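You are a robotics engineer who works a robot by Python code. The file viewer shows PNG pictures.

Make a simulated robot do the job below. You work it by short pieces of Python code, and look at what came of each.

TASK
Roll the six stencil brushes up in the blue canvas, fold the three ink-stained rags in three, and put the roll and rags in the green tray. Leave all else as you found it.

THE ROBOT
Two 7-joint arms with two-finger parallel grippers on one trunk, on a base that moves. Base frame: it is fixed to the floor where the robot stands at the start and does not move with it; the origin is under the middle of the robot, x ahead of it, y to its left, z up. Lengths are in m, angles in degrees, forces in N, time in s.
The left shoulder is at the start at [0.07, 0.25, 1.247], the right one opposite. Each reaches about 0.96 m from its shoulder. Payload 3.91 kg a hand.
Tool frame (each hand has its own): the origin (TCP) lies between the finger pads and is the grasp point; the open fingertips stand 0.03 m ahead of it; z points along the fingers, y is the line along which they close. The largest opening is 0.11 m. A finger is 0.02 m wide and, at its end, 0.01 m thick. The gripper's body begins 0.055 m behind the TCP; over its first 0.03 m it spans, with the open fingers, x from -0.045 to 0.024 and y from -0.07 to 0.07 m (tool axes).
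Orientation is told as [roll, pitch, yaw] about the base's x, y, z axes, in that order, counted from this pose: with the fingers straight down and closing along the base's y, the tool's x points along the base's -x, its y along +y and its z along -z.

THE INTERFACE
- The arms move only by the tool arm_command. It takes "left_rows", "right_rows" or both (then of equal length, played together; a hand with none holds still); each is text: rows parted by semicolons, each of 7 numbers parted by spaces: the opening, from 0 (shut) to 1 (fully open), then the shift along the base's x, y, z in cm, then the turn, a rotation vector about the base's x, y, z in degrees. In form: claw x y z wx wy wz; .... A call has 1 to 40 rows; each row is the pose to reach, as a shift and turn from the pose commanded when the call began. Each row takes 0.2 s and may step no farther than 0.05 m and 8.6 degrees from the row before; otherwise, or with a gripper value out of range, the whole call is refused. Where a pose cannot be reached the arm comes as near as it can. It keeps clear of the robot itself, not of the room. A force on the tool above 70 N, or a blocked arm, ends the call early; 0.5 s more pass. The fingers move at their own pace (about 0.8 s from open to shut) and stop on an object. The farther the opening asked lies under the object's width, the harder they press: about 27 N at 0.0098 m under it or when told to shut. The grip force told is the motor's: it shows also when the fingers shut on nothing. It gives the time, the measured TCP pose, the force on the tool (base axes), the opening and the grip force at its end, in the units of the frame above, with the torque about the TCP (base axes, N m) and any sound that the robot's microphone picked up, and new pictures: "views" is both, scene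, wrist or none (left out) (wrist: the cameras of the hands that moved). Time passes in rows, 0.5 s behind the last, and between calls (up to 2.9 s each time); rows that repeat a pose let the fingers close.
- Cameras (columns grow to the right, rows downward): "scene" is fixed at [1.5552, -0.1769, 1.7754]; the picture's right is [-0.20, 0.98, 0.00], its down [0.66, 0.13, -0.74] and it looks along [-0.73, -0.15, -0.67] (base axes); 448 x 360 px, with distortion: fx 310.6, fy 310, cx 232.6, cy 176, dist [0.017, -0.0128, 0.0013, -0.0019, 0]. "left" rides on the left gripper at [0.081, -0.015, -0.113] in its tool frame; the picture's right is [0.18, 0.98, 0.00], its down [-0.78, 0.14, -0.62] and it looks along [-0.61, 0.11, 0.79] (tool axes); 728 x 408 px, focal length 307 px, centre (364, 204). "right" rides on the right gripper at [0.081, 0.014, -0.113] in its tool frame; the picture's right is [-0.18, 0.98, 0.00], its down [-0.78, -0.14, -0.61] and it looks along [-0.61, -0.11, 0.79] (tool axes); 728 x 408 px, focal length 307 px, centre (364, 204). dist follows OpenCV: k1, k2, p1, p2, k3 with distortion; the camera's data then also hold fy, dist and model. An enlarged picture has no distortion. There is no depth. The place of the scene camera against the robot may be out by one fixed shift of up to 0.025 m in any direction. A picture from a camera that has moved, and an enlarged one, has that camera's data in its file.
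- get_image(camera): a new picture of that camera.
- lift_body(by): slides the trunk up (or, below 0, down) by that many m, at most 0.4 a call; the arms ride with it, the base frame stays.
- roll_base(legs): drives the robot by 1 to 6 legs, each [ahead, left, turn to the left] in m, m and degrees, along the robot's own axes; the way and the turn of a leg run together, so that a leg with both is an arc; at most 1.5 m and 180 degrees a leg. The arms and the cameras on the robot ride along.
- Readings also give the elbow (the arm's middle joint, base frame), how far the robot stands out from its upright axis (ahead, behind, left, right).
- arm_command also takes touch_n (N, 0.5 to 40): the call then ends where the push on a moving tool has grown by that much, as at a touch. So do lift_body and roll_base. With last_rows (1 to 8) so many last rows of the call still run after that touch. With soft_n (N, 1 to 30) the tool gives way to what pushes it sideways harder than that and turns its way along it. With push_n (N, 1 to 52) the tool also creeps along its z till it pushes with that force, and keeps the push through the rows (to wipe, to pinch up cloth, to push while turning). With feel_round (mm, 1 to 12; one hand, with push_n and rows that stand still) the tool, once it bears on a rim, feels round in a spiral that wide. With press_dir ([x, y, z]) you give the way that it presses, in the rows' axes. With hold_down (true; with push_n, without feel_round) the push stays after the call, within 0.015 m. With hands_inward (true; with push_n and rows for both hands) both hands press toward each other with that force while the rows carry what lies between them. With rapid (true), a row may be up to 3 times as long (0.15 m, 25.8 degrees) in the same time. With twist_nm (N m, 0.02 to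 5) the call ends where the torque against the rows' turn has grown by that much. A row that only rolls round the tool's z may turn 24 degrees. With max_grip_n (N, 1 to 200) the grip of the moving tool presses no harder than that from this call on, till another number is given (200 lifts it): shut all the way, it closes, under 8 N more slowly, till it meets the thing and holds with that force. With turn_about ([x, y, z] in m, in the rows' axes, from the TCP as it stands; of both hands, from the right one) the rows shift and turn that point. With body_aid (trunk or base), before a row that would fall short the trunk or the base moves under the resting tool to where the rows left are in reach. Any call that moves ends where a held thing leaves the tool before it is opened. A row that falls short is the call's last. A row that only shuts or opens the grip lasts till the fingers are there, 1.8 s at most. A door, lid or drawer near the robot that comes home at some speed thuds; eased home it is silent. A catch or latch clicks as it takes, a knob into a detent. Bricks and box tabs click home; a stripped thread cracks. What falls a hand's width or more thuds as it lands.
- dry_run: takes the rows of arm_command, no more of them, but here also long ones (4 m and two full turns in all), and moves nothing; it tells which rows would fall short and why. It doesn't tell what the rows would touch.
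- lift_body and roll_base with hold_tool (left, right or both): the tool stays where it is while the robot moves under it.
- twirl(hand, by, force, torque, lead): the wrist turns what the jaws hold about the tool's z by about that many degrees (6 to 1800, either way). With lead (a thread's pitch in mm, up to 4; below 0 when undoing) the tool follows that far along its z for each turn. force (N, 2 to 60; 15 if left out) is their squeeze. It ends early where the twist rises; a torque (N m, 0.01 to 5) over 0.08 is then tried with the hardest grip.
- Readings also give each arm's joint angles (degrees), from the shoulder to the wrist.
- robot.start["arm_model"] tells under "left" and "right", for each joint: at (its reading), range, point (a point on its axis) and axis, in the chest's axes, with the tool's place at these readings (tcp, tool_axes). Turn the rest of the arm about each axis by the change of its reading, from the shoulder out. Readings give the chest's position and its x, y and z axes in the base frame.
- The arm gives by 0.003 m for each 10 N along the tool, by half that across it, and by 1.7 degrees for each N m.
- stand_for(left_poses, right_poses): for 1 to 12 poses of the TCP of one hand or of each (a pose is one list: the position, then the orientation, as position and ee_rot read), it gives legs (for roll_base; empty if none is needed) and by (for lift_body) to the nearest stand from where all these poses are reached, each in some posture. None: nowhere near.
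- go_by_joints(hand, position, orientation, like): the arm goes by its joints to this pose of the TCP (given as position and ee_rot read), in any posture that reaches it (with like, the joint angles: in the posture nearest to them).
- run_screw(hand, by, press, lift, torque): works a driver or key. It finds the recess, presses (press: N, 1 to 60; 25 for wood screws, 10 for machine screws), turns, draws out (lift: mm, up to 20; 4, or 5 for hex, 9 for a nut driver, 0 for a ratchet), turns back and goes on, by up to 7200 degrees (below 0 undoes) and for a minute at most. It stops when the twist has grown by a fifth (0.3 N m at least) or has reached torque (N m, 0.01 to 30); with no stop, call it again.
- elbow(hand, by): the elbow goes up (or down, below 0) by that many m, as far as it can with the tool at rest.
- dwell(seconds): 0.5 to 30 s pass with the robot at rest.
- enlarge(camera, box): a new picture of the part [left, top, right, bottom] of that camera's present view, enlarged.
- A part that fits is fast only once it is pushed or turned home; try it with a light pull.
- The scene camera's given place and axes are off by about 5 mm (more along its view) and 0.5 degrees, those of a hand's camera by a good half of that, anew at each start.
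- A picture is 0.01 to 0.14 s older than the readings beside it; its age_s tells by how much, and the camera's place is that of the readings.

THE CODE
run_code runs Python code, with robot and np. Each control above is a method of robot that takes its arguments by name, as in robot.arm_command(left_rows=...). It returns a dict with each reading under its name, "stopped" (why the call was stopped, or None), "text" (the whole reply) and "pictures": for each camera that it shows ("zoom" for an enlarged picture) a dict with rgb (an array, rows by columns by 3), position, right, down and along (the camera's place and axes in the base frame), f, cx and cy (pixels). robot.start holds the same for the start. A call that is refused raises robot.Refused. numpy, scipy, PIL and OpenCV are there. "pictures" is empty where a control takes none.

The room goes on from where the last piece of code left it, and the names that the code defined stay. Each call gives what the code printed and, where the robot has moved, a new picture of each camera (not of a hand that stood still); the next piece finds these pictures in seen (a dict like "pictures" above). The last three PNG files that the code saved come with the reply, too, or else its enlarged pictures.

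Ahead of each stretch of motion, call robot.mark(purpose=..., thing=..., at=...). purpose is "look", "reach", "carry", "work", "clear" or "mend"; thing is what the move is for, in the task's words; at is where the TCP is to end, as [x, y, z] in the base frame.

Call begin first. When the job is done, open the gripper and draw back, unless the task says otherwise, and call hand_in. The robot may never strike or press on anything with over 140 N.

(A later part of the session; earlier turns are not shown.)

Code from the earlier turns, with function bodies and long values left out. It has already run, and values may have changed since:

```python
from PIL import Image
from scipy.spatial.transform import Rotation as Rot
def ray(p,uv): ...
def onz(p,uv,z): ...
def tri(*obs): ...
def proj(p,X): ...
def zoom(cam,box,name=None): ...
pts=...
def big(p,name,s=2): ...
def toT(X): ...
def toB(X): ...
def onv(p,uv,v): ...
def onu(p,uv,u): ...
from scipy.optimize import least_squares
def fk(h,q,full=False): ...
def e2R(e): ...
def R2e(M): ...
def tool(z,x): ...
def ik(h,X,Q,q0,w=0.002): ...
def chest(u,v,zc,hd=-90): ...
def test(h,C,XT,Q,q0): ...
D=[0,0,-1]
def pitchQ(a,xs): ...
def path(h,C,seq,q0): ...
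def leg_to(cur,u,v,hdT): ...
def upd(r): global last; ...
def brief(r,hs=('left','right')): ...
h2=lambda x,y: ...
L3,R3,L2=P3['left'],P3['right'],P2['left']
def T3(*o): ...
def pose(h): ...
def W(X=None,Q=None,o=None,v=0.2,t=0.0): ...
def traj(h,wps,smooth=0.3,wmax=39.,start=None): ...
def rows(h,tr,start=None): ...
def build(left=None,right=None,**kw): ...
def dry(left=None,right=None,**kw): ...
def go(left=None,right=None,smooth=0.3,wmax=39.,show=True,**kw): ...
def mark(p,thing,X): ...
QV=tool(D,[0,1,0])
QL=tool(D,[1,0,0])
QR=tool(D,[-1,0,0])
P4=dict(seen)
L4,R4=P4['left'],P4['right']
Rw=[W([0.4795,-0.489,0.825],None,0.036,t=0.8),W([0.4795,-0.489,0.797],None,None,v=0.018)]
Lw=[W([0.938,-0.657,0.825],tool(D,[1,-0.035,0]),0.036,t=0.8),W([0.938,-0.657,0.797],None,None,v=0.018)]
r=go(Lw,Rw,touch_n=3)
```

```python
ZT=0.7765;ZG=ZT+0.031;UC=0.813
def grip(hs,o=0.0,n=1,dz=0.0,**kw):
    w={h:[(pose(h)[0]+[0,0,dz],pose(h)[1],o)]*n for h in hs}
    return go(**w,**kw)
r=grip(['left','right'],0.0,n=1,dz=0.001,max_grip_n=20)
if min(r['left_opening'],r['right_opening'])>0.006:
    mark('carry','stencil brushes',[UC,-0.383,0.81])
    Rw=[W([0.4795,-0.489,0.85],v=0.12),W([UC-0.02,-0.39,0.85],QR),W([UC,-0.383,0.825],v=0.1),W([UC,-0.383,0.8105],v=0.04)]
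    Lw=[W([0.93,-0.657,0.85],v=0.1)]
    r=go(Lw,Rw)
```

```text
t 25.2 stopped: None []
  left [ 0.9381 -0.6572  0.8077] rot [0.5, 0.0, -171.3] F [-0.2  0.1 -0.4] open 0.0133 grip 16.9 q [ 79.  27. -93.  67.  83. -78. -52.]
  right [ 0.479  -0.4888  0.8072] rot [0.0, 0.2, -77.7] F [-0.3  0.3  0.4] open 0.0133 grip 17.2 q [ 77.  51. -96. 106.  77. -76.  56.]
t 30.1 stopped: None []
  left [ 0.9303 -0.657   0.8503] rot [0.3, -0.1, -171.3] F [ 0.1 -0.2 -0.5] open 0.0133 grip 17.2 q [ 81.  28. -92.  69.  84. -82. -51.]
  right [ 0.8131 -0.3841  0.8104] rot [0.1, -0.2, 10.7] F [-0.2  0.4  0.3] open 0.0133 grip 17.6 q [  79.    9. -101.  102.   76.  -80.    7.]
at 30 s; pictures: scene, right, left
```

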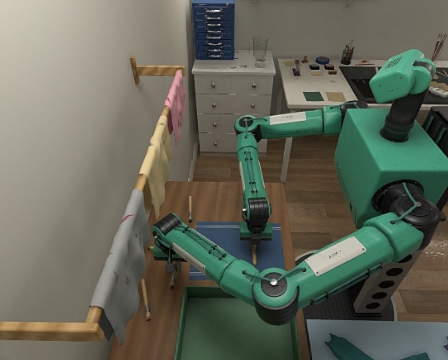

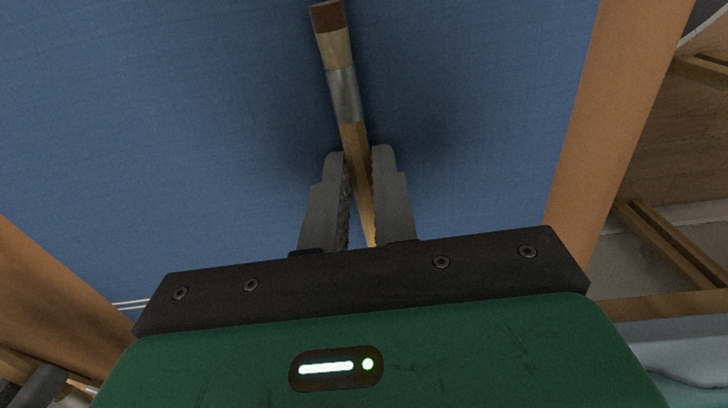

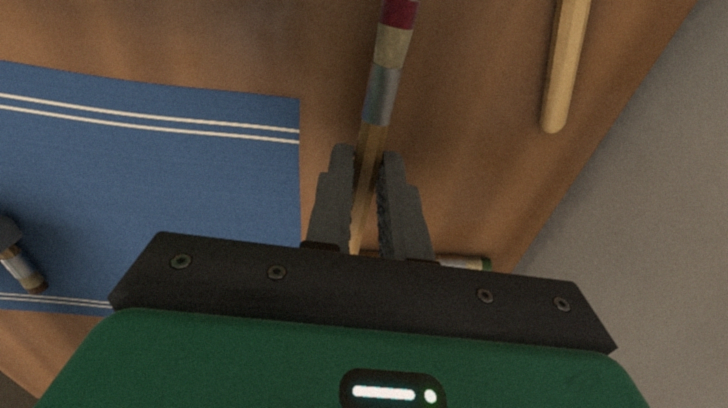

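```python
p=seen['right'];print('near edge',toT(onz(p,(543,222),ZT+.002)),toT(onz(p,(598,2),ZT+.002)))
p=seen['left'];print('b6',toT(onz(p,(552,130),ZT+.007)),toT(onz(p,(577,0),ZT+.007)),'cD',toT(onz(p,(299,99),ZT+.002)))
mark('clear','stencil brushes',[UC,-0.383,0.85])
r=grip(['right'],0.024,n=1,show=False)
mark('carry','stencil brushes',[UC,-0.398,0.824])
Rw=[W([UC,-0.384,0.85],v=0.12),W([0.66,-0.55,0.86],o=0.036),W([0.61,-0.6455,0.835],tool(D,[-1,-0.103,0]),v=0.15)]
Lw=[W(t=1.0),W([UC+0.015,-0.41,0.85],QL),W([UC,-0.3985,0.835],v=0.08),W([UC,-0.3985,0.8245],v=0.04)]
r=go(Lw,Rw)
```

```text
near edge [ 0.8788 -0.281   0.7785] [ 0.7612 -0.2799  0.7785]
b6 [ 0.9477 -0.7742  0.7835] [ 1.0133 -0.7512  0.7835] cD [ 0.9432 -0.6161  0.7785]
t 34.9 stopped: None []
  left [ 0.8126 -0.3978  0.825 ] rot [0.0, 0.2, -169.1] F [ 0.6  0.4 -0.4] open 0.0133 grip 17.1 q [ 77.  31. -97. 116.  74. -83.  -4.]
  right [ 0.6102 -0.6454  0.8352] rot [-0.2, 0.2, 16.7] F [-0.5  0.3  0.5] open 0.0353 grip 0.0 q [ 82.  23. -96.  71.  86. -79. -46.]
at 35 s; pictures: scene, right, left
```

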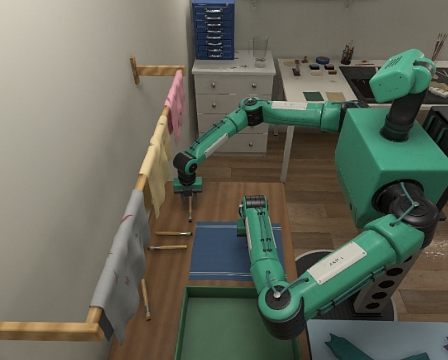

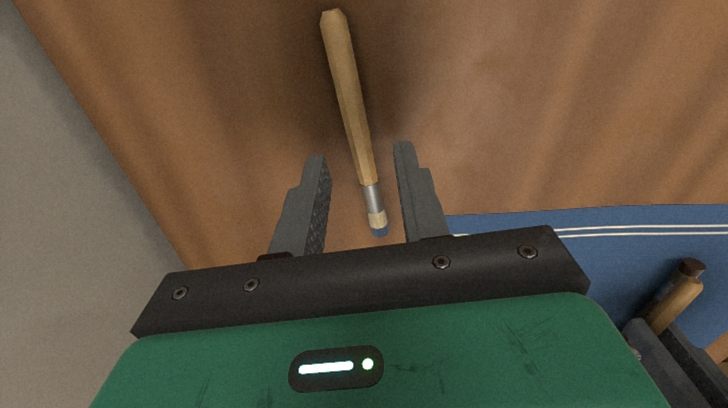

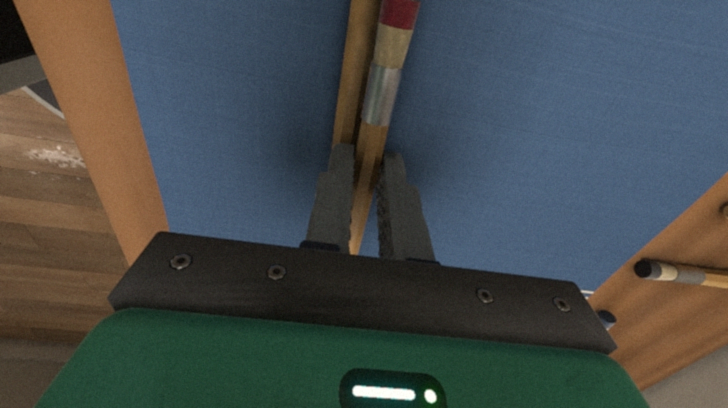

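```python
p=seen['right'];a=toT(onz(p,(331,13),ZT+.007));b=toT(onz(p,(381,233),ZT+.007));print(a,b,(a+b)/2)
c=(a+b)/2;d=a-b
mark('reach','stencil brushes',[c[0],c[1],ZG])
r=go([W(o=0.021,t=0.5),W(t=0.3)],[W([c[0],c[1],ZG],tool(D,d),v=0.04)],views='wrist')
Image.fromarray(r['pictures']['left']['rgb']).save('a.png')
r=grip(['right'],0.0)
```

```text
[ 0.5454 -0.6551  0.7835] [ 0.6846 -0.6381  0.7835] [ 0.615  -0.6466  0.7835]
t 36.4 stopped: None []
  left [ 0.8127 -0.399   0.8253] rot [-0.1, 0.3, -169.1] F [-0.   0.4 -0.4] open 0.0205 grip 0.0 q [ 77.  31. -97. 116.  74. -83.  -4.]
  right [ 0.6148 -0.6467  0.8074] rot [0.0, -0.4, 17.8] F [-0.5  0.6  0.3] open 0.0353 grip 0.1 q [ 80.  22. -96.  69.  85. -77. -48.]
t 37.4 stopped: None []
  right [ 0.6147 -0.6468  0.8072] rot [0.2, -0.4, 17.8] F [-0.6  0.5  0.7] open 0.0133 grip 15.9 q [ 80.  22. -96.  68.  85. -77. -49.]
at 37 s; pictures: scene, right, left, a.png
```

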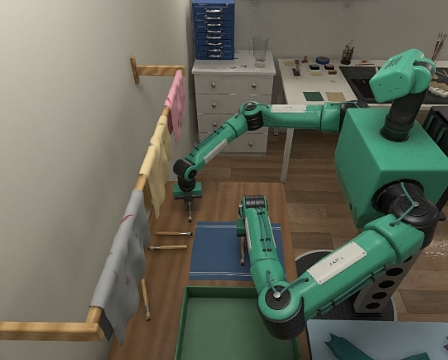

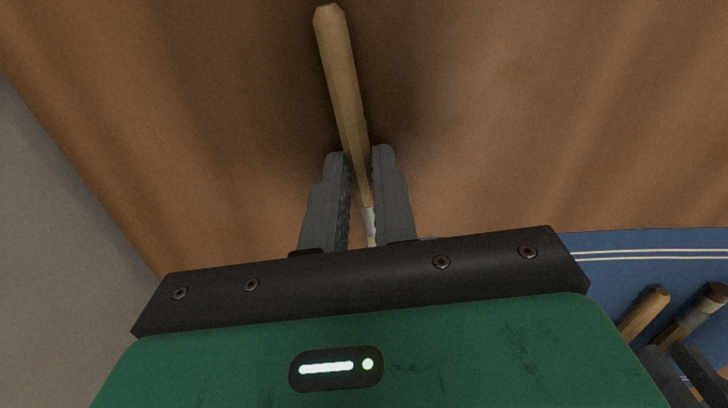

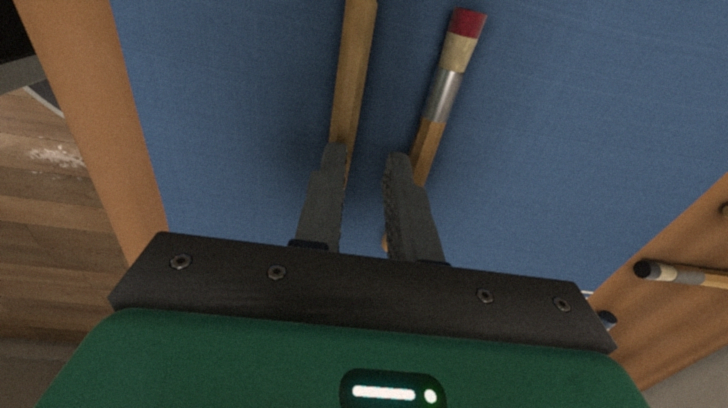

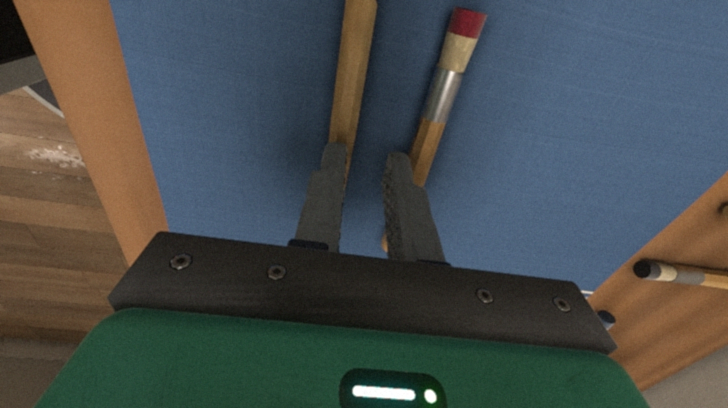

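```python
p=seen['left'];ZB=ZT+0.009
print('b1',toT(onz(p,(361,2),ZB)),toT(onz(p,(342,140),ZB)),'b5',toT(onz(p,(471,12),ZB)),toT(onz(p,(389,246),ZB)))
p=seen['right'];print('b1',toT(onz(p,(716,292),ZB)),'b5',toT(onz(p,(659,293),ZB)))
print('b3 head',toT(onz(seen['left'],(640,268),ZT+.007)))
Q6=tool(D,[1,0.35,0]);c6=np.array([0.9477,-0.7742,0])+0.072*np.array([.944,.330,0]);print(c6)
Lw=[W([UC,-0.40,0.85],v=0.12),W([0.94,-0.64,0.86],o=0.036),W([c6[0],c6[1],0.84],Q6,v=0.15)]
Rw=[W(t=0.5),W([0.615,-0.6466,0.85],v=0.12),W([UC-0.02,-0.415,0.85],QR),W([UC,-0.4015,0.835],v=0.08),W([UC,-0.4015,0.8235],v=0.04)]
r=dry(Lw,Rw)
```

```text
b1 [ 0.8818 -0.3852  0.7855] [ 0.8181 -0.3859  0.7855] b5 [ 0.8866 -0.4318  0.7855] [ 0.7434 -0.4295  0.7855]
b1 [ 0.7354 -0.3973  0.7855] b5 [ 0.7339 -0.4382  0.7855]
b3 head [ 0.7527 -0.6232  0.7835]
[ 1.0157 -0.7504  0.    ]
17 rows: every row is in reach
at 37 s; pictures: scene
```

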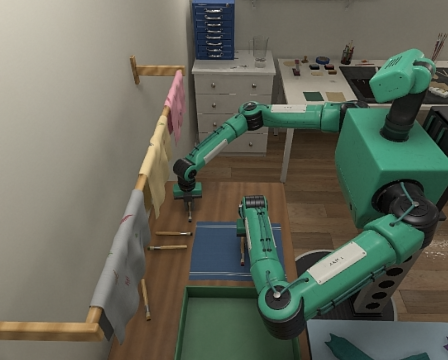

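```python
print('skirting foot',[toT(onz(R3,h2(*p),0)) for p in [(640,272),(400,306),(200,338)]])
for z in (0.07,0.1): print('skirting top',[toT(onz(R3,h2(*p),z)) for p in [(645,300),(400,332),(200,365)]])
def intool(p,h,uv,zt):
    X,Q=pose(h);o,d=ray(p,uv);o=Q.T@(o-toB(X));d=Q.T@d;return o+d*(zt-o[2])/d[2]
p=seen['left'];print('bar ends',intool(p,'left',(160,232),-0.055),intool(p,'left',(574,281),-0.055))
print('tips',intool(p,'left',(346,145),0.03),intool(p,'left',(324,145),0.03),intool(p,'left',(390,153),0.03),intool(p,'left',(410,156),0.03))
p=seen['right'];print('tips',intool(p,'right',(344,151),0.03),intool(p,'right',(324,153),0.03),intool(p,'right',(373,146),0.03),intool(p,'right',(393,145),0.03))
```

```text
skirting foot [array([ 0.2551, -0.8126,  0.    ]), array([-0.2527, -0.8049,  0.    ]), array([-0.7107, -0.8063,  0.    ])]
skirting top [array([ 0.2658, -0.8398,  0.07  ]), array([-0.234 , -0.8285,  0.07  ]), array([-0.6798, -0.8341,  0.07  ])]
skirting top [array([ 0.2727, -0.8247,  0.1   ]), array([-0.213 , -0.8138,  0.1   ]), array([-0.6462, -0.8192,  0.1   ])]
bar ends [ 0.0184 -0.0566 -0.055 ] [ 0.0192  0.0602 -0.055 ]
tips [ 0.0077 -0.0106  0.03  ] [ 0.0057 -0.0217  0.03  ] [0.0072 0.0127 0.03  ] [0.0073 0.0234 0.03  ]
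tips [ 0.0068 -0.0087  0.03  ] [ 0.0075 -0.0192  0.03  ] [0.0069 0.0066 0.03  ] [0.0056 0.0167 0.03  ]
at 37 s; pictures: none, as the robot has not moved
```

```python
e6=np.array([.944,.330,0]);n6=np.array([-.330,.944,0]);t8=np.radians(8)
z6=-np.sin(t8)*n6+np.cos(t8)*np.array(D);Q6=tool(z6,e6)
c6=np.array([0.9477,-0.7742,ZT+0.007])+0.080*e6
mark('carry','stencil brushes',[UC,-0.4015,0.8235])
Lw=[W([UC,-0.40,0.85],v=0.12),W([0.94,-0.64,0.86],o=0.03),W(c6-0.052*z6,Q6,v=0.15)]
r=go(Lw,Rw)
```

```text
t 41.8 stopped: None []
  left [ 1.0207 -0.74    0.8346] rot [7.9, -0.1, -150.0] F [-0.   0.3 -0.3] open 0.0293 grip 0.0 q [ 81.  25. -92.  49.  81. -74. -46.]
  right [ 0.8125 -0.4013  0.8235] rot [-0.1, 0.4, 10.7] F [-0.2  0.4  0. ] open 0.0133 grip 15.8 q [  80.    9. -100.  101.   78.  -81.    5.]
at 42 s; pictures: scene, right, left
```

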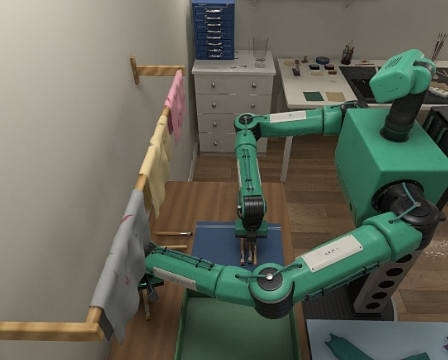

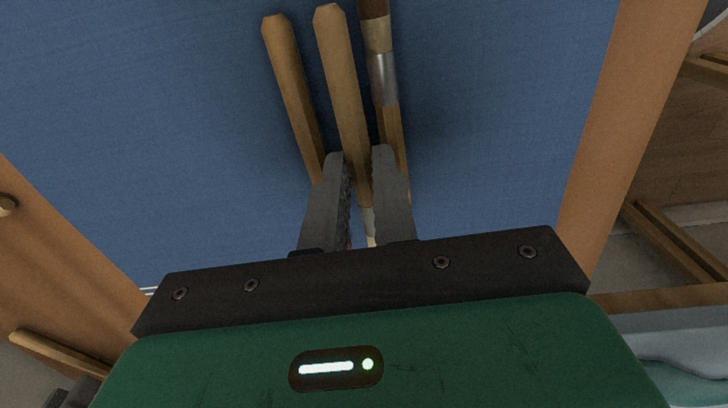

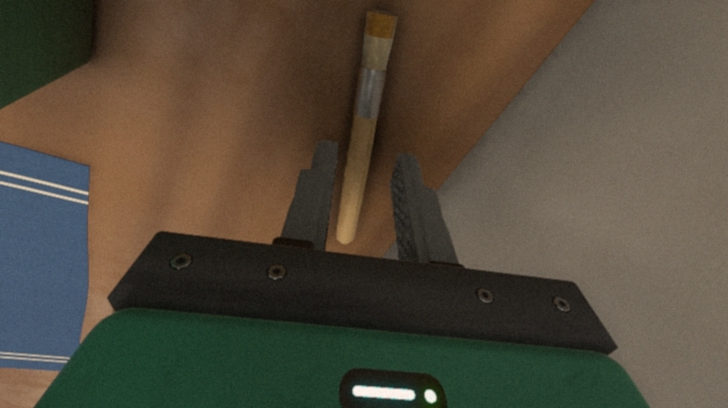

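```python
p=seen['left'];a=toT(onz(p,(345,241),ZT+.007));b=toT(onz(p,(382,14),ZT+.009));print(a,b,np.linalg.norm(b-a))
e=(b-a);e[2]=0;e/=np.linalg.norm(e);c6=a+0.080*e;c6[2]=ZT+0.007;print(c6,e)
tgt=c6-0.0265*z6;print(tgt)
mark('reach','stencil brushes',tgt)
r=go([W(tgt,tool(z6,e),v=0.025)],[W(o=0.021,t=0.5),W(t=0.3)],touch_n=3)
r=grip(['left'],0.0,dz=0.001 if r['stopped'] else 0)
```

```text
[ 0.9453 -0.7747  0.7835] [ 1.0834 -0.7222  0.7855] 0.14775084868017366
[ 1.0201 -0.7463  0.7835] [0.9348 0.3551 0.    ]
[ 1.0189 -0.7428  0.8097]
t 43.5 stopped: None []
  left [ 1.0193 -0.743   0.81  ] rot [8.1, -0.3, -148.5] F [0.6 0.2 0.9] open 0.0293 grip 0.0 q [ 78.  24. -91.  46.  81. -72. -46.]
  right [ 0.8128 -0.401   0.8237] rot [0.0, 0.0, 10.8] F [-0.2  0.2  0.3] open 0.0205 grip 0.1 q [  80.    9. -100.  101.   78.  -81.    5.]
t 44.7 stopped: None []
  left [ 1.0188 -0.7433  0.8096] rot [8.2, -0.5, -148.5] F [0.  0.2 0. ] open 0.0137 grip 16.0 q [ 78.  24. -91.  47.  80. -72. -45.]
at 45 s; pictures: scene, right, left
```

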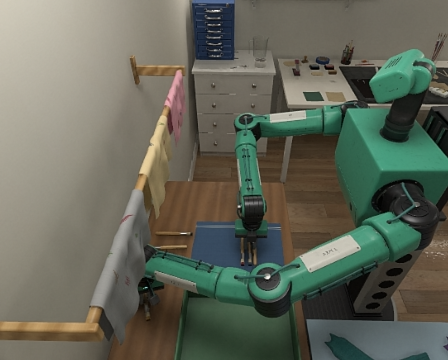

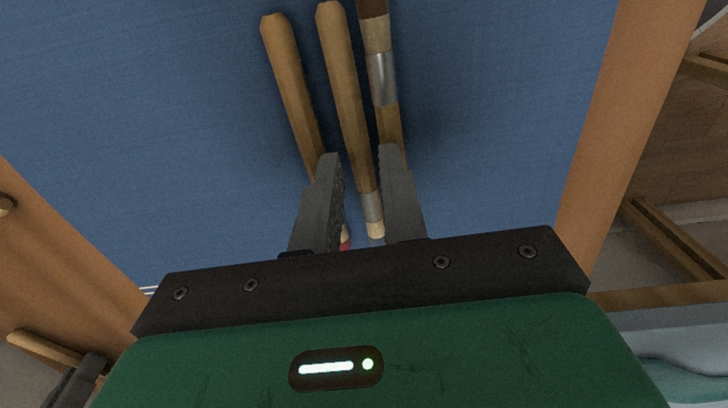

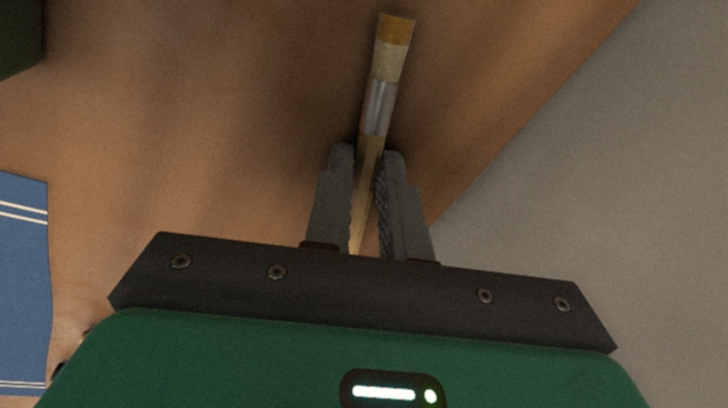

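```python
p=seen['right'];print([toT(onz(p,q,ZB)) for q in [(274,16),(331,4),(374,10)]])
mark('carry','stencil brushes',[UC+.007,-0.4165,0.824])
Lw=[W([1.01,-0.735,0.85],v=0.12),W([0.905,-0.66,0.855]),W([UC+0.02,-0.43,0.85],QL),W([UC+.007,-0.4165,0.835],v=0.08),W([UC+.007,-0.4165,0.8235],v=0.04)]
Rw=[W([UC,-0.401,0.85],v=0.12),W([0.70,-0.52,0.86],tool(D,[-1,0.5,0]),o=0.034),W([0.73,-0.67,0.855],tool(D,[-0.2,1,0])),W([0.749,-0.695,0.835],QV,v=0.1)]
r=go(Lw,Rw)
```

```text
[array([ 0.7429, -0.4261,  0.7855]), array([ 0.743 , -0.4015,  0.7855]), array([ 0.7483, -0.3843,  0.7855])]
t 48.5 stopped: None []
  left [ 0.8197 -0.4158  0.8238] rot [0.1, -0.1, -169.0] F [ 0.5  0.1 -0.3] open 0.0137 grip 15.7 q [ 78.  32. -97. 114.  74. -82.  -7.]
  right [ 0.7491 -0.6958  0.8343] rot [-0.2, 0.3, -79.0] F [-0.6  0.3  0.3] open 0.0331 grip 0.0 q [ 80.  -1. -91.  40.  84. -82.  42.]
at 49 s; pictures: scene, right, left
```

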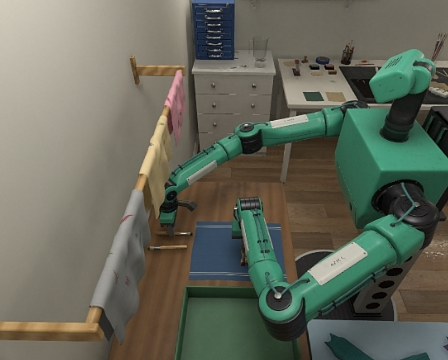

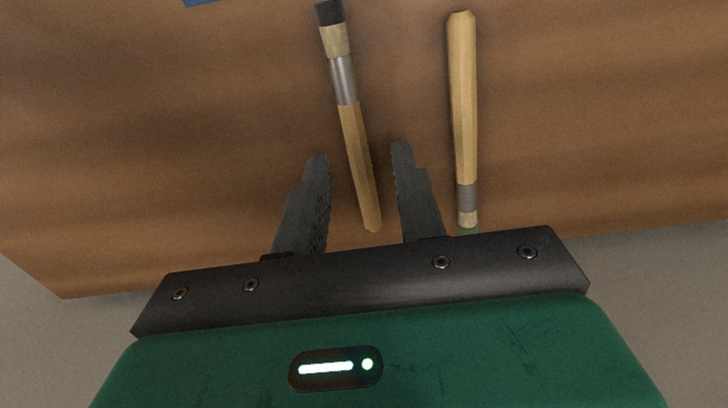

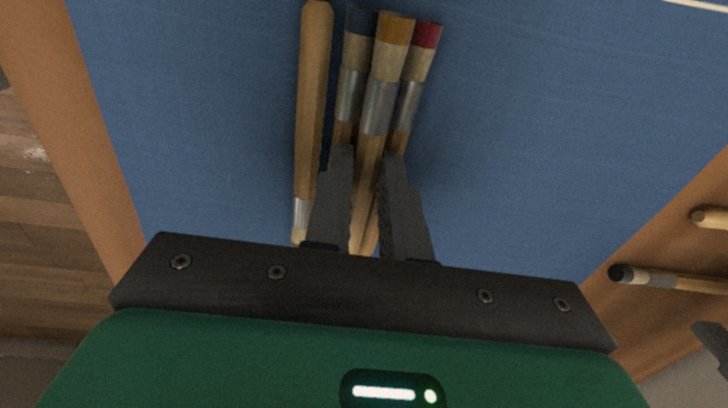

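```python
p=seen['right'];a=toT(onz(p,(327,2),ZT+.008));b=toT(onz(p,(373,229),ZT+.007));print(a,b,np.linalg.norm(a-b))
a4=toT(onz(p,(461,13),ZT+.007));b4=toT(onz(p,(468,228),ZT+.008));print(a4,b4)
c=(a+b)/2
mark('reach','stencil brushes',[c[0],c[1],ZG])
r=go([W(o=0.021,t=0.5),W(t=0.3)],[W([c[0],c[1],ZG+0.0005],tool(D,a-b),v=0.04)])
r=grip(['right'],0.0)
```

```text
[ 0.7455 -0.6239  0.7845] [ 0.7441 -0.7628  0.7835] 0.13888820796910423
[ 0.8044 -0.6387  0.7835] [ 0.811  -0.7726  0.7845]
t 50.4 stopped: None []
  left [ 0.8201 -0.4162  0.8241] rot [0.0, 0.2, -169.0] F [-0.1 -0.1 -0.5] open 0.0205 grip 0.0 q [ 78.  31. -98. 113.  75. -81.  -7.]
  right [ 0.7444 -0.6926  0.8087] rot [0.2, -0.2, -79.9] F [-0.3  0.4  0.2] open 0.0331 grip 0.0 q [ 79.  -0. -93.  40.  84. -79.  43.]
t 51.9 stopped: None []
  right [ 0.7447 -0.6929  0.8091] rot [0.0, 0.1, -79.9] F [-0.6  0.5  0.8] open 0.0133 grip 17.1 q [ 79.  -1. -93.  40.  84. -80.  43.]
at 52 s; pictures: scene, right, left
```

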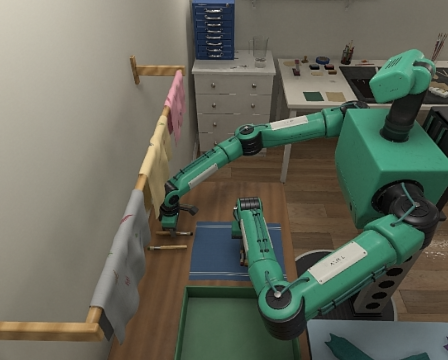

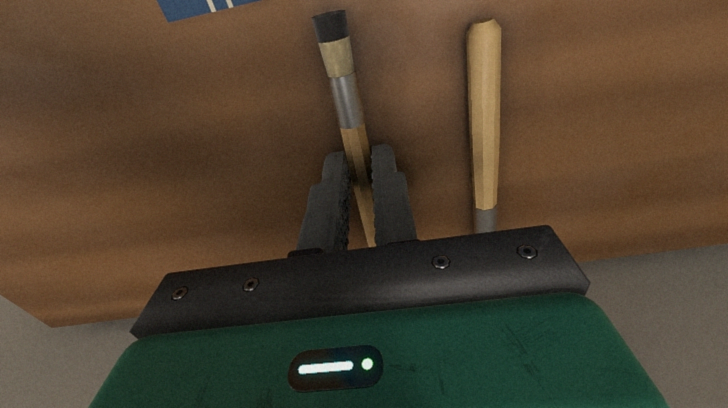

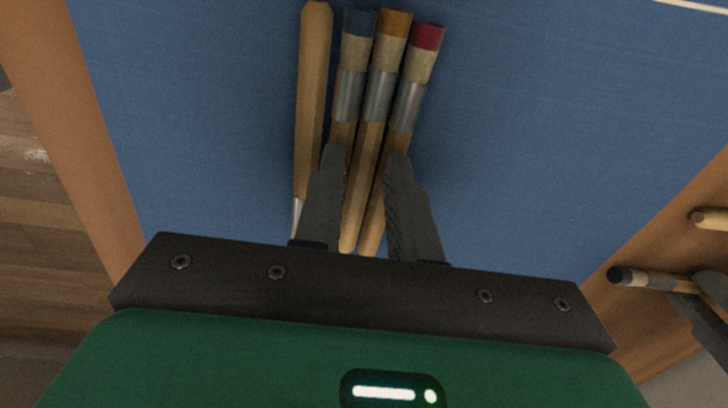

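```python
p=seen['left'];print([toT(onz(p,q,ZB)) for q in [(317,4),(361,11),(396,14),(431,27)]])
mark('carry','stencil brushes',[UC,-0.4095,0.825])
Rw=[W([0.742,-0.69,0.85],v=0.12),W([0.69,-0.53,0.86],tool(D,[-1,0.8,0])),W([UC-0.02,-0.42,0.855],QR),W([UC,-0.4095,0.838],v=0.08),W([UC,-0.4095,0.8255],v=0.04)]
Lw=[W([UC+.007,-0.416,0.85],v=0.12),W([0.915,-0.52,0.865],tool(D,[1,0.5,0]),o=0.034),W([0.88,-0.67,0.86],tool(D,[0.2,1,0])),W([0.812,-0.708,0.835],tool(D,[-0.05,1,0]),v=0.1)]
r=go(Lw,Rw)
```

```text
[array([ 0.8852, -0.3846,  0.7855]), array([ 0.8861, -0.403 ,  0.7855]), array([ 0.8877, -0.4178,  0.7855]), array([ 0.8858, -0.4339,  0.7855])]
t 56.3 stopped: None []
  left [ 0.812  -0.7082  0.8346] rot [-0.2, 0.1, -76.4] F [ 0.3 -0.2 -0.3] open 0.0323 grip 0.1 q [ 80.   7. -89.  44.  83. -82.  40.]
  right [ 0.8129 -0.4083  0.8254] rot [0.1, -0.1, 10.6] F [-0.3  0.2  0.6] open 0.0133 grip 17.1 q [  81.    9. -100.  100.   79.  -80.    4.]
at 56 s; pictures: scene, right, left
```

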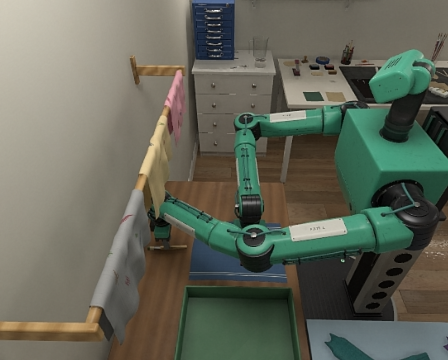

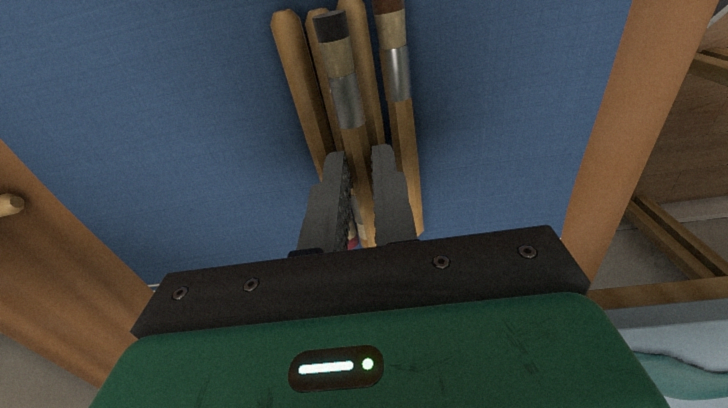

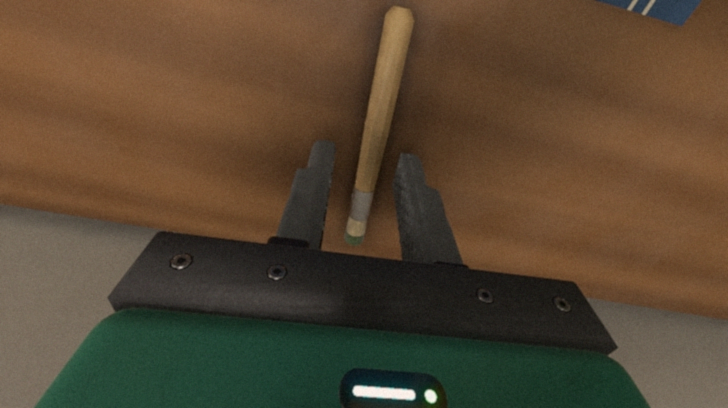

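```python
p=seen['left'];a=toT(onz(p,(401,10),ZT+.007));b=toT(onz(p,(353,242),ZT+.008));print(a,b,np.linalg.norm(a-b))
c=(a+b)/2
mark('reach','stencil brushes',[c[0],c[1],ZG])
r=go([W([c[0],c[1],ZG+0.001],tool(D,a-b),v=0.04)],[W(o=0.021,t=0.5),W(t=0.3)])
r=grip(['left'],0.0)
```

```text
[ 0.814  -0.6405  0.7835] [ 0.8226 -0.7892  0.7845] 0.14888860189518993
t 57.6 stopped: None []
  left [ 0.8189 -0.7151  0.808 ] rot [0.1, 0.0, -76.0] F [ 0.1 -0.  -0.5] open 0.0323 grip 0.1 q [ 78.   5. -89.  40.  82. -80.  37.]
  right [ 0.8136 -0.4088  0.8257] rot [0.2, -0.1, 10.6] F [-0.5  0.1  0.4] open 0.0201 grip 0.1 q [  81.    9. -100.  100.   79.  -80.    4.]
t 59.1 stopped: None []
  left [ 0.8189 -0.7149  0.8085] rot [0.0, -0.2, -76.0] F [ 0.2 -0.  -0.1] open 0.0133 grip 17.0 q [ 78.   5. -89.  40.  82. -80.  37.]
at 59 s; pictures: scene, right, left
```

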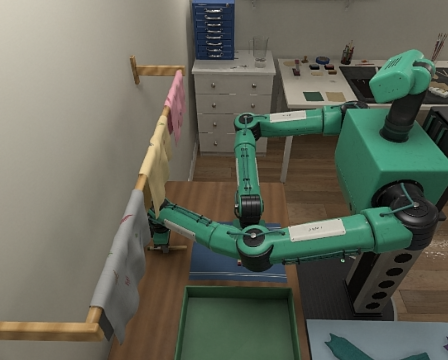

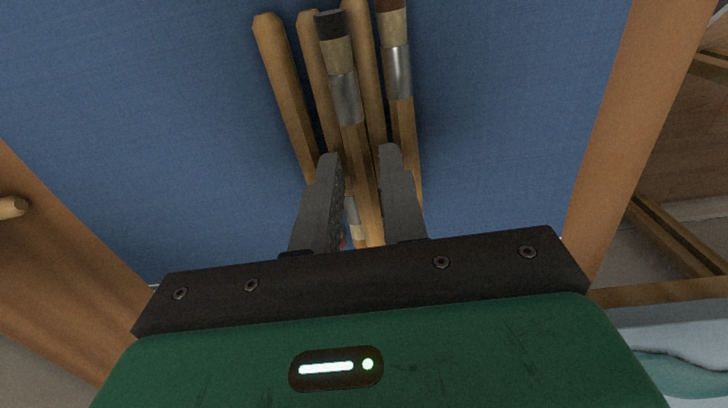

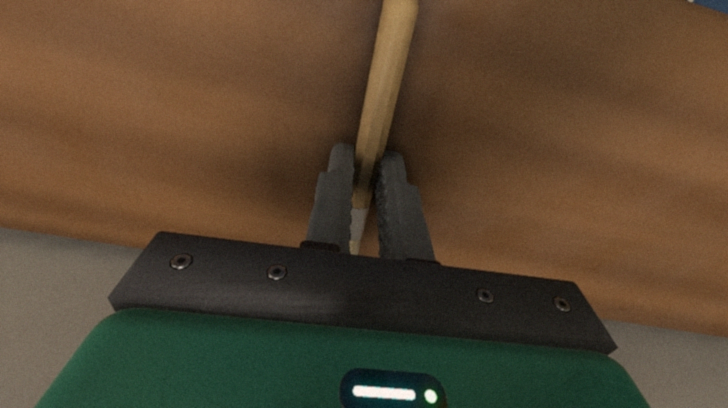

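```python
p=seen['right'];print([toT(onz(p,q,ZB)) for q in [(266,16),(309,12),(355,1),(391,3)]],toT(onz(p,(331,13),ZB+.011)))
mark('carry','stencil brushes',[UC,-0.394,0.834])
Lw=[W([0.82,-0.712,0.85],v=0.12),W([0.86,-0.52,0.865],tool(D,[1,0.7,0])),W([UC+0.005,-0.41,0.86],QL),W([UC,-0.3935,0.845],v=0.08),W([UC,-0.3935,0.8335],v=0.04)]
Rw=[W([UC,-0.409,0.855],v=0.12),W([0.665,-0.30,0.87],o=0.05)]
r=go(Lw,Rw)
```

```text
[array([ 0.743 , -0.4374,  0.7855]), array([ 0.7449, -0.4189,  0.7855]), array([ 0.7447, -0.399 ,  0.7855]), array([ 0.7481, -0.3843,  0.7855])] [ 0.746  -0.4087  0.7965]
t 63.8 stopped: None []
  left [ 0.8124 -0.3933  0.8338] rot [-0.1, 0.2, -169.2] F [ 0.5 -0.2 -0.2] open 0.0133 grip 16.6 q [ 79.  31. -98. 117.  75. -82.  -3.]
  right [ 0.6643 -0.3004  0.8695] rot [-0.1, -0.2, 10.6] F [-0.3  0.2  0.3] open 0.0513 grip 0.0 q [  84.   30. -101.  133.   76.  -83.   15.]
at 64 s; pictures: scene, right, left
```

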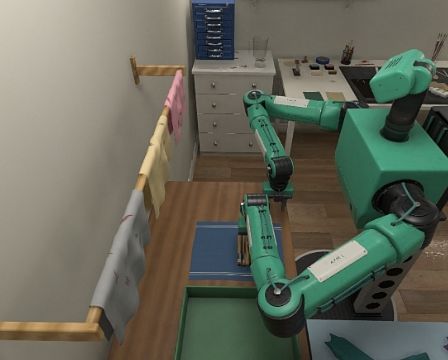

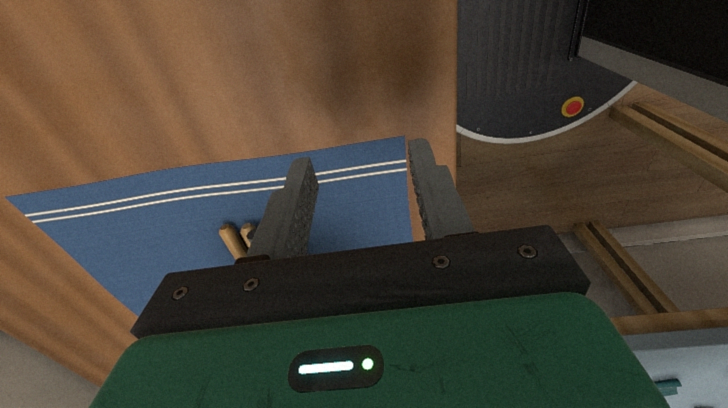

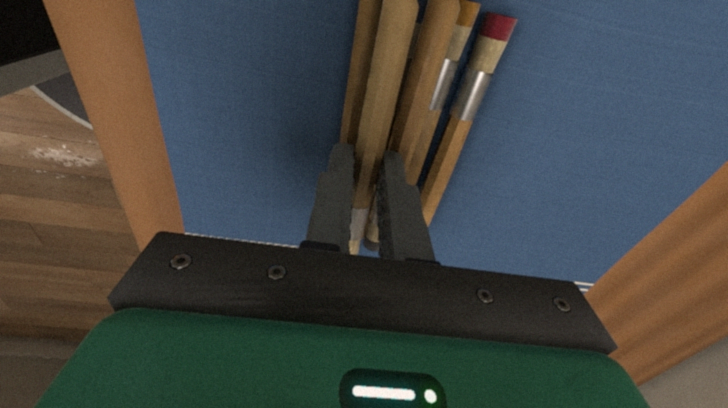

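```python
p=seen['right'];print('cB',toT(onz(p,(405,136),ZT+.002)),toT(onz(p,(412,240),ZT+.002)),'cA',toT(onz(p,(6,197),ZT+.002)),'table edge',toT(onz(p,(456,10),ZT)),toT(onz(p,(457,230),ZT)))
mark('clear','stencil brushes',[UC,-0.3935,0.86])
r=go([W(o=0.020,t=0.5),W(t=0.2)],show=False)
mark('reach','blue canvas',[0.915,-0.293,0.83])
Lw=[W([UC,-0.3935,0.86],v=0.1),W([0.915,-0.30,0.855],o=0.05),W([0.918,-0.293,0.835],v=0.1)]
Rw=[W(t=0.7),W([0.707,-0.293,0.835],o=0.05,v=0.08)]
r=go(Lw,Rw)
```

```text
cB [ 0.6856 -0.2738  0.7785] [ 0.7912 -0.2779  0.7785] cA [ 0.6803 -0.6046  0.7785] table edge [ 0.6144 -0.2374  0.7765] [ 0.7879 -0.2365  0.7765]
t 67.9 stopped: None []
  left [ 0.9184 -0.2939  0.8345] rot [0.2, -0.2, -169.2] F [ 0.3  0.  -0.1] open 0.0509 grip 0.1 q [  77.   51. -102.  138.   68.  -81.   -1.]
  right [ 0.7081 -0.2926  0.8342] rot [-0.1, -0.2, 10.6] F [-0.4 -0.   0.3] open 0.0513 grip 0.0 q [  80.   22. -103.  128.   72.  -82.   19.]
at 68 s; pictures: scene, right, left
```

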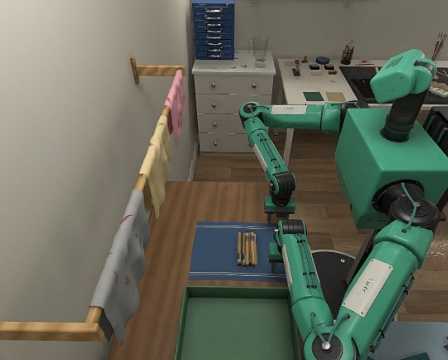

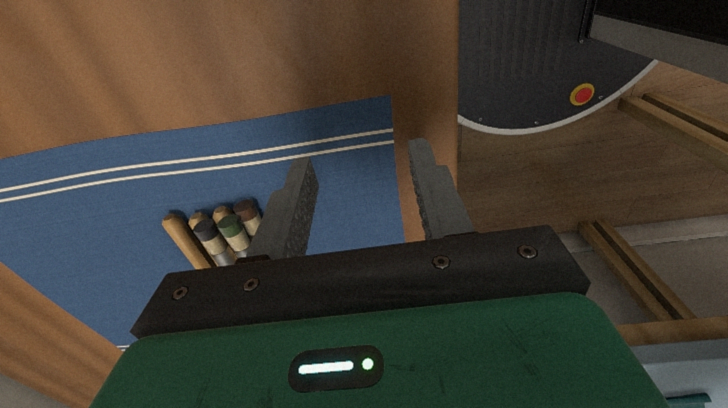

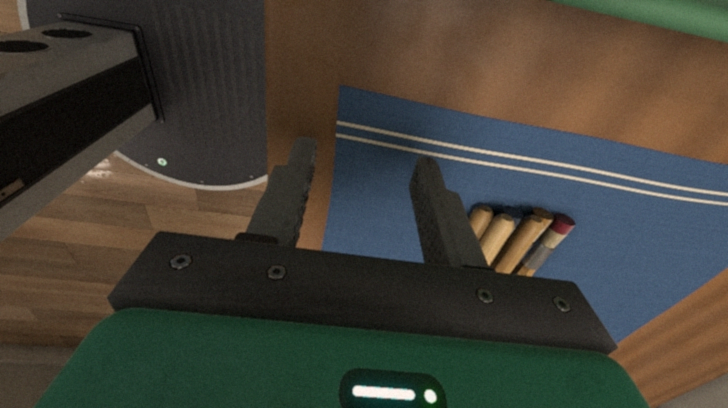

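```python
p=seen['left'];print('L edge',toT(onz(p,(340,85),ZT+.002)),toT(onz(p,(323,248),ZT+.002)))
p=seen['right'];print('R edge',toT(onz(p,(391,96),ZT+.002)),toT(onz(p,(404,241),ZT+.002)))
def pinch(hs,o,f=7,pre=4,step=0.005,**kw):
    n=int(np.ceil(o/step));w={}
    for h in hs:
        X,Q=pose(h);w[h]=[(X,Q,o)]*pre+[(X,Q,o*(1-k/n)) for k in range(1,n+1)]+[(X,Q,0)]*2
    return go(**w,push_n=f,**kw)
mark('reach','blue canvas',[0.918,-0.304,0.809])
r=go([W([0.918,-0.304,0.815],o=0.04,v=0.05),W([0.918,-0.304,0.8095],v=0.02)],[W([0.709,-0.302,0.815],o=0.04,v=0.05),W([0.709,-0.302,0.8095],v=0.02)])
mark('work','blue canvas',[0.918,-0.304,0.808])
r=pinch(['left','right'],0.04)
print(r['text'])
```

```text
L edge [ 0.9473 -0.276   0.7785] [ 0.8208 -0.2791  0.7785]
R edge [ 0.6869 -0.2732  0.7785] [ 0.7994 -0.2776  0.7785]
t 69.5 stopped: None []
  left [ 0.9172 -0.3035  0.8092] rot [0.1, 0.2, -169.2] F [ 0.3 -0.2  0.4] open 0.0418 grip 0.0 q [  75.   49. -104.  134.   65.  -80.   -3.]
  right [ 0.7092 -0.3022  0.8095] rot [0.1, -0.1, 10.6] F [-0.5  0.1  0.6] open 0.0391 grip 0.1 q [  78.   22. -105.  125.   69.  -81.   17.]
t 78.7 stopped: None []
  left [ 0.917  -0.3033  0.8088] rot [0.0, -0.1, -169.4] F [-0.2  1.8  7.4] open 0.0023 grip 16.9 q [  75.   50. -103.  134.   65.  -80.   -3.]
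  right [ 0.709  -0.3024  0.8082] rot [0.0, -0.2, 10.8] F [ 0.2 -0.5  6.9] open 0.0023 grip 16.2 q [  78.   22. -105.  125.   69.  -81.   16.]
time: 78.7
left_position: [0.9576, -0.1261, 0.8088]
left_ee_rot: [0.0, -0.1, -169.4]
left_force: [-0.5, 1.7, 7.4]
left_mean force: [-0.29, 1.46, 7.05]
left_torque: [0.06, 0.04, 0.01]
left_opening: 0.0023
left_gripper_force: 16.9
left_joint angles: [74.7, 49.6, -103.3, 134.2, 65.0, -79.5, -3.2]
left_elbow: [1.305, -0.019, 1.0751]
right_position: [0.7531, -0.1642, 0.8082]
right_ee_rot: [0.0, -0.2, 10.8]
right_force: [0.3, -0.5, 6.9]
right_mean force: [0.02, -0.14, 6.78]
right_torque: [-0.01, -0.08, 0.01]
right_opening: 0.0023
right_gripper_force: 16.2
right_joint angles: [77.5, 22.5, -104.8, 124.6, 68.9, -80.7, 16.4]
right_elbow: [0.419, -0.3109, 1.0651]
left joints allow a turn about the tool's z of: [180.0, -180.0]
right joints allow a turn about the tool's z of: [170.0, -200.0]
trunk travel left (down, up): [-0.586, 0.354]
robot x, y, heading: [0.7085, 0.1945, -77.9]
stands out: [0.52, 0.29, 0.62, 0.46]
chest position: [0.707, 0.1924, 1.151]
chest axes: [[0.2053, -0.9787, -0.0026], [0.9787, 0.2053, -0.0005], [0.0011, -0.0024, 1.0]]
at 79 s; pictures: scene, right, left
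```

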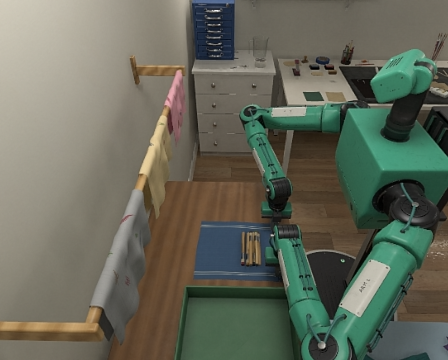

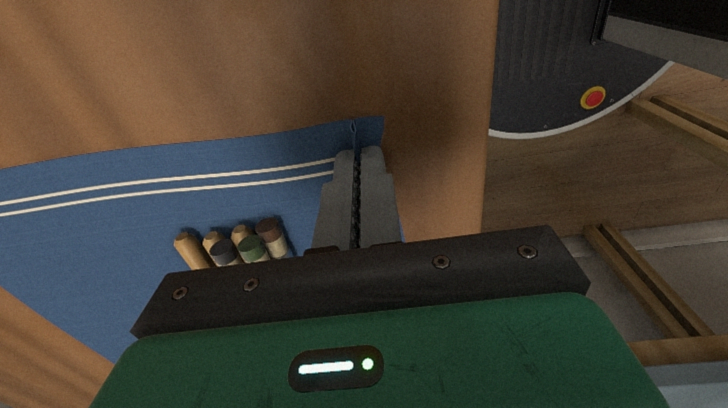

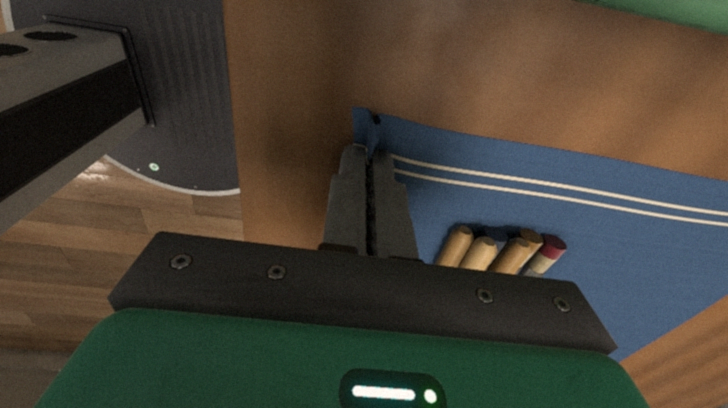

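```python
p=seen['right'];print([toT(onz(p,q,ZB)) for q in [(184,238),(269,225)]])
XS={'left':1,'right':-1}
def tipW(h,u,v,z,a,o=None,sp=0.08,t=0.0):
    Q=pitchQ(a,XS[h]);return W(np.array([u,v,z])-0.03*toT(Q[:,2]),Q,o,v=sp,t=t)
arc=[(-0.306,0.792,0),(-0.315,0.810,-8),(-0.337,0.828,-20),(-0.365,0.834,-32),(-0.395,0.826,-43),(-0.414,0.812,-50)]
Lw=[tipW('left',0.917,*a,sp=0.06) for a in arc];Rw=[tipW('right',0.709,*a,sp=0.06) for a in arc]
mark('work','blue canvas',Lw[-1]['X'])
r=go(Lw,Rw)
```

```text
[array([ 0.7396, -0.4193,  0.7855]), array([ 0.7388, -0.364 ,  0.7855])]
t 82.3 stopped: None []
  left [ 0.9174 -0.4373  0.8291] rot [-49.8, 0.3, -169.5] F [ 0.2  0.1 -0.2] open 0.0023 grip 16.5 q [  76.   32.  -97.   82.  118. -106.  -39.]
  right [ 0.7092 -0.4366  0.8283] rot [50.1, 0.2, 10.8] F [-0.2  0.2 -0.2] open 0.0023 grip 16.6 q [  73.   15.  -93.   74.  119. -103.  -28.]
at 82 s; pictures: scene, right, left
```

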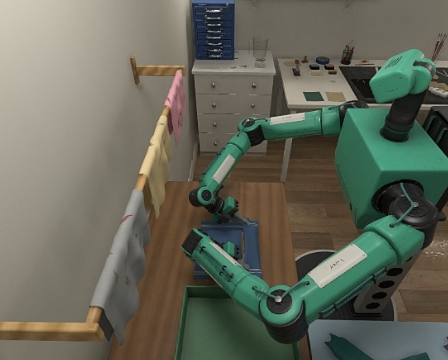

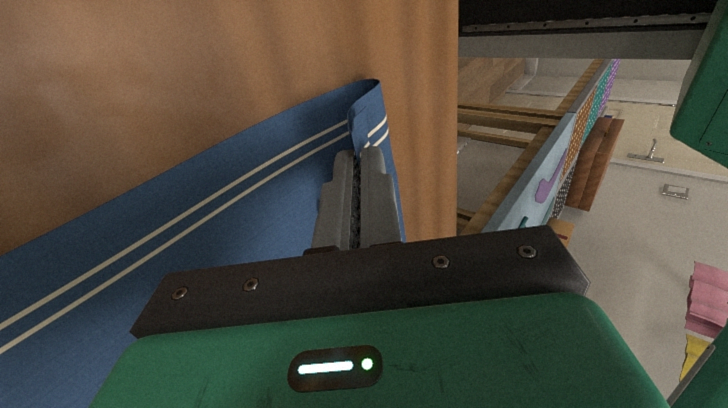

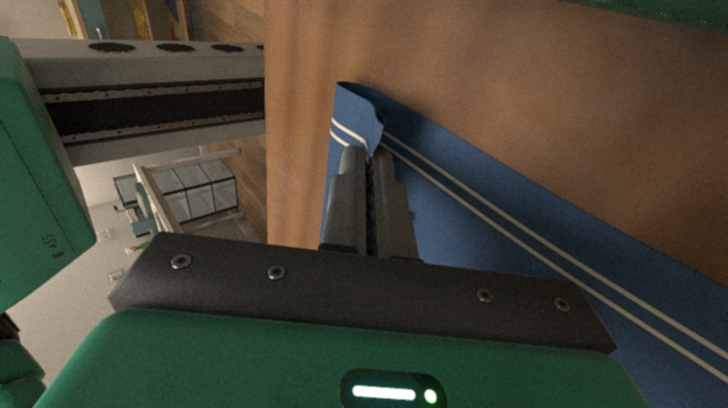

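```python
P5=dict(seen)
zs=zoom('scene',[205,212,285,285],'a.png');big(zs,'a.png')
zr=zoom('right',[290,60,430,250],'b.png')
zl=zoom('left',[290,60,440,250],'c.png')
```

```text
at 82 s; pictures: a.png, b.png, c.png
```

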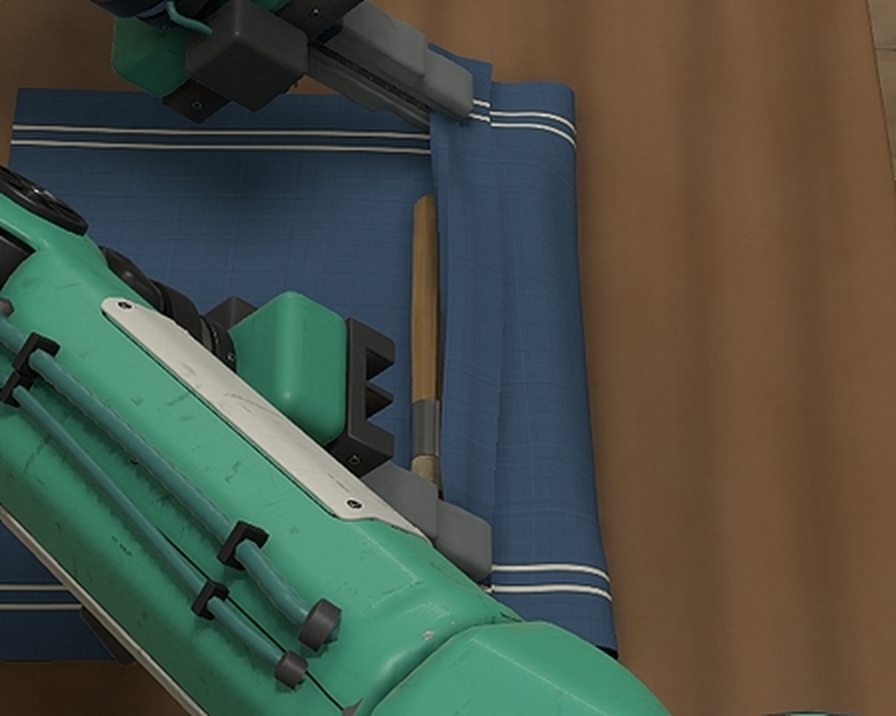

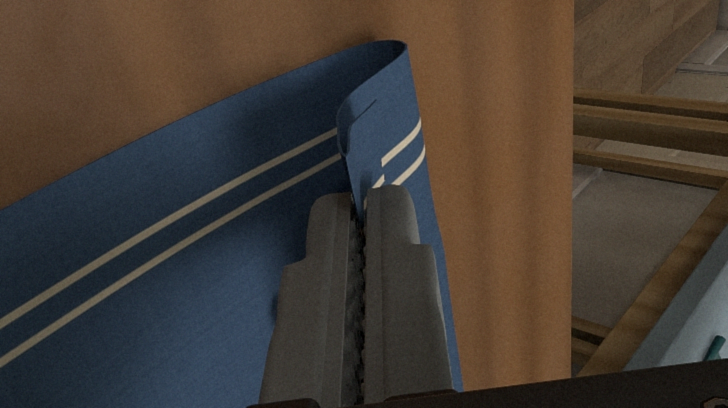

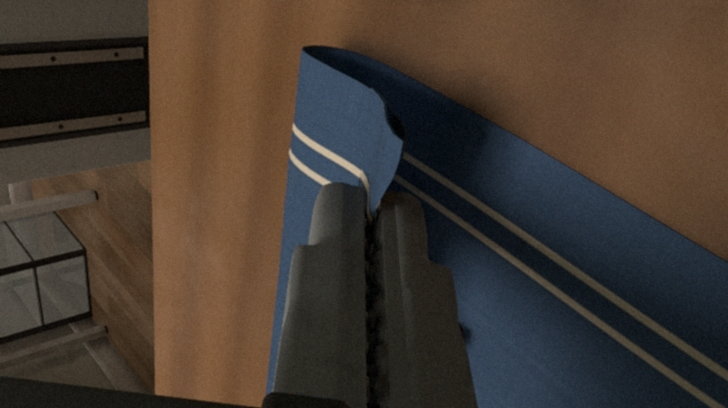

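```python
# calibrate scene cam (6 dof, with priors) on points measured by the hand cameras
zs0=None
SP={k:[uv for p,uv in o if p['f']==871.0 or abs(p['f']-871)<1][0] for k,o in pts.items() if any(abs(p['f']-871)<1 for p,uv in o)}
zs0=[p for p,uv in pts['cA'] if abs(p['f']-871)<1][0]
KN={'cA':[0.681,-0.619,.7785],'cB':[0.686,-0.2735,.7785],'cC':[0.947,-0.276,.7785],'cD':[0.943,-0.616,.7785],'b1h':[0.4815,-0.559,.7835],'b2h':[0.543,-0.655,.7835],'b2t':[0.685,-0.638,.7835],'b3t':[0.7485,-0.622,.7835],'b4h':[0.809,-0.640,.7835],'b5h':[0.865,-0.654,.7835]}
def adj(p,x):
    Rr=Rot.from_rotvec(x[3:]).as_matrix();q=dict(p)
    q['position']=np.array(p['position'])+x[:3]
    for k in ('right','down','along'): q[k]=Rr@np.array(p[k])
    return q
def f(x):
    q=adj(zs0,x)
    return np.r_[np.concatenate([(proj(q,toB(X))[0]-SP[k])/2.0 for k,X in KN.items()]),x[:3]/0.012,x[3:]/np.radians(0.5)]
s=least_squares(f,np.zeros(6));XS6=s.x;print(XS6,s.fun.round(1))
SC=lambda p:adj(p,XS6)
q=SC(zs)
print('b5',toT(onz(q,h2(425,200),ZB)),toT(onz(q,h2(425,470),ZB)))
print('fold',toT(onz(q,h2(437,200),0.812)),toT(onz(q,h2(442,450),0.812)))
print('rear',toT(onz(q,h2(577,200),0.79)),toT(onz(q,h2(598,500),0.79)))
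print('far edge',toT(onz(q,h2(18,88),0.7785)))
print('R tip pred',proj(q,toB([0.709,-0.414,0.809]))*2)
```

```text
[ 0.0089  0.005  -0.0052  0.0044  0.0017  0.0013] [-1.8 -0.3 -0.6 -0.4 -0.4  0.1  0.3  0.7  0.7 -1.   0.6  1.1  0.5 -1.4  0.6 -0.3 -0.4  0.2  0.6  1.1  0.7  0.4 -0.4  0.5  0.2  0.2]
b5 [ 0.7393 -0.427   0.7855] [ 0.8641 -0.4284  0.7855]
fold [ 0.7598 -0.4232  0.812 ] [ 0.8729 -0.4231  0.812 ]
rear [ 0.7418 -0.3663  0.79  ] [ 0.8787 -0.3653  0.79  ]
far edge [ 0.6782 -0.5963  0.7785]
R tip pred [[457.8228 103.8431]]
at 82 s; pictures: none, as the robot has not moved
```

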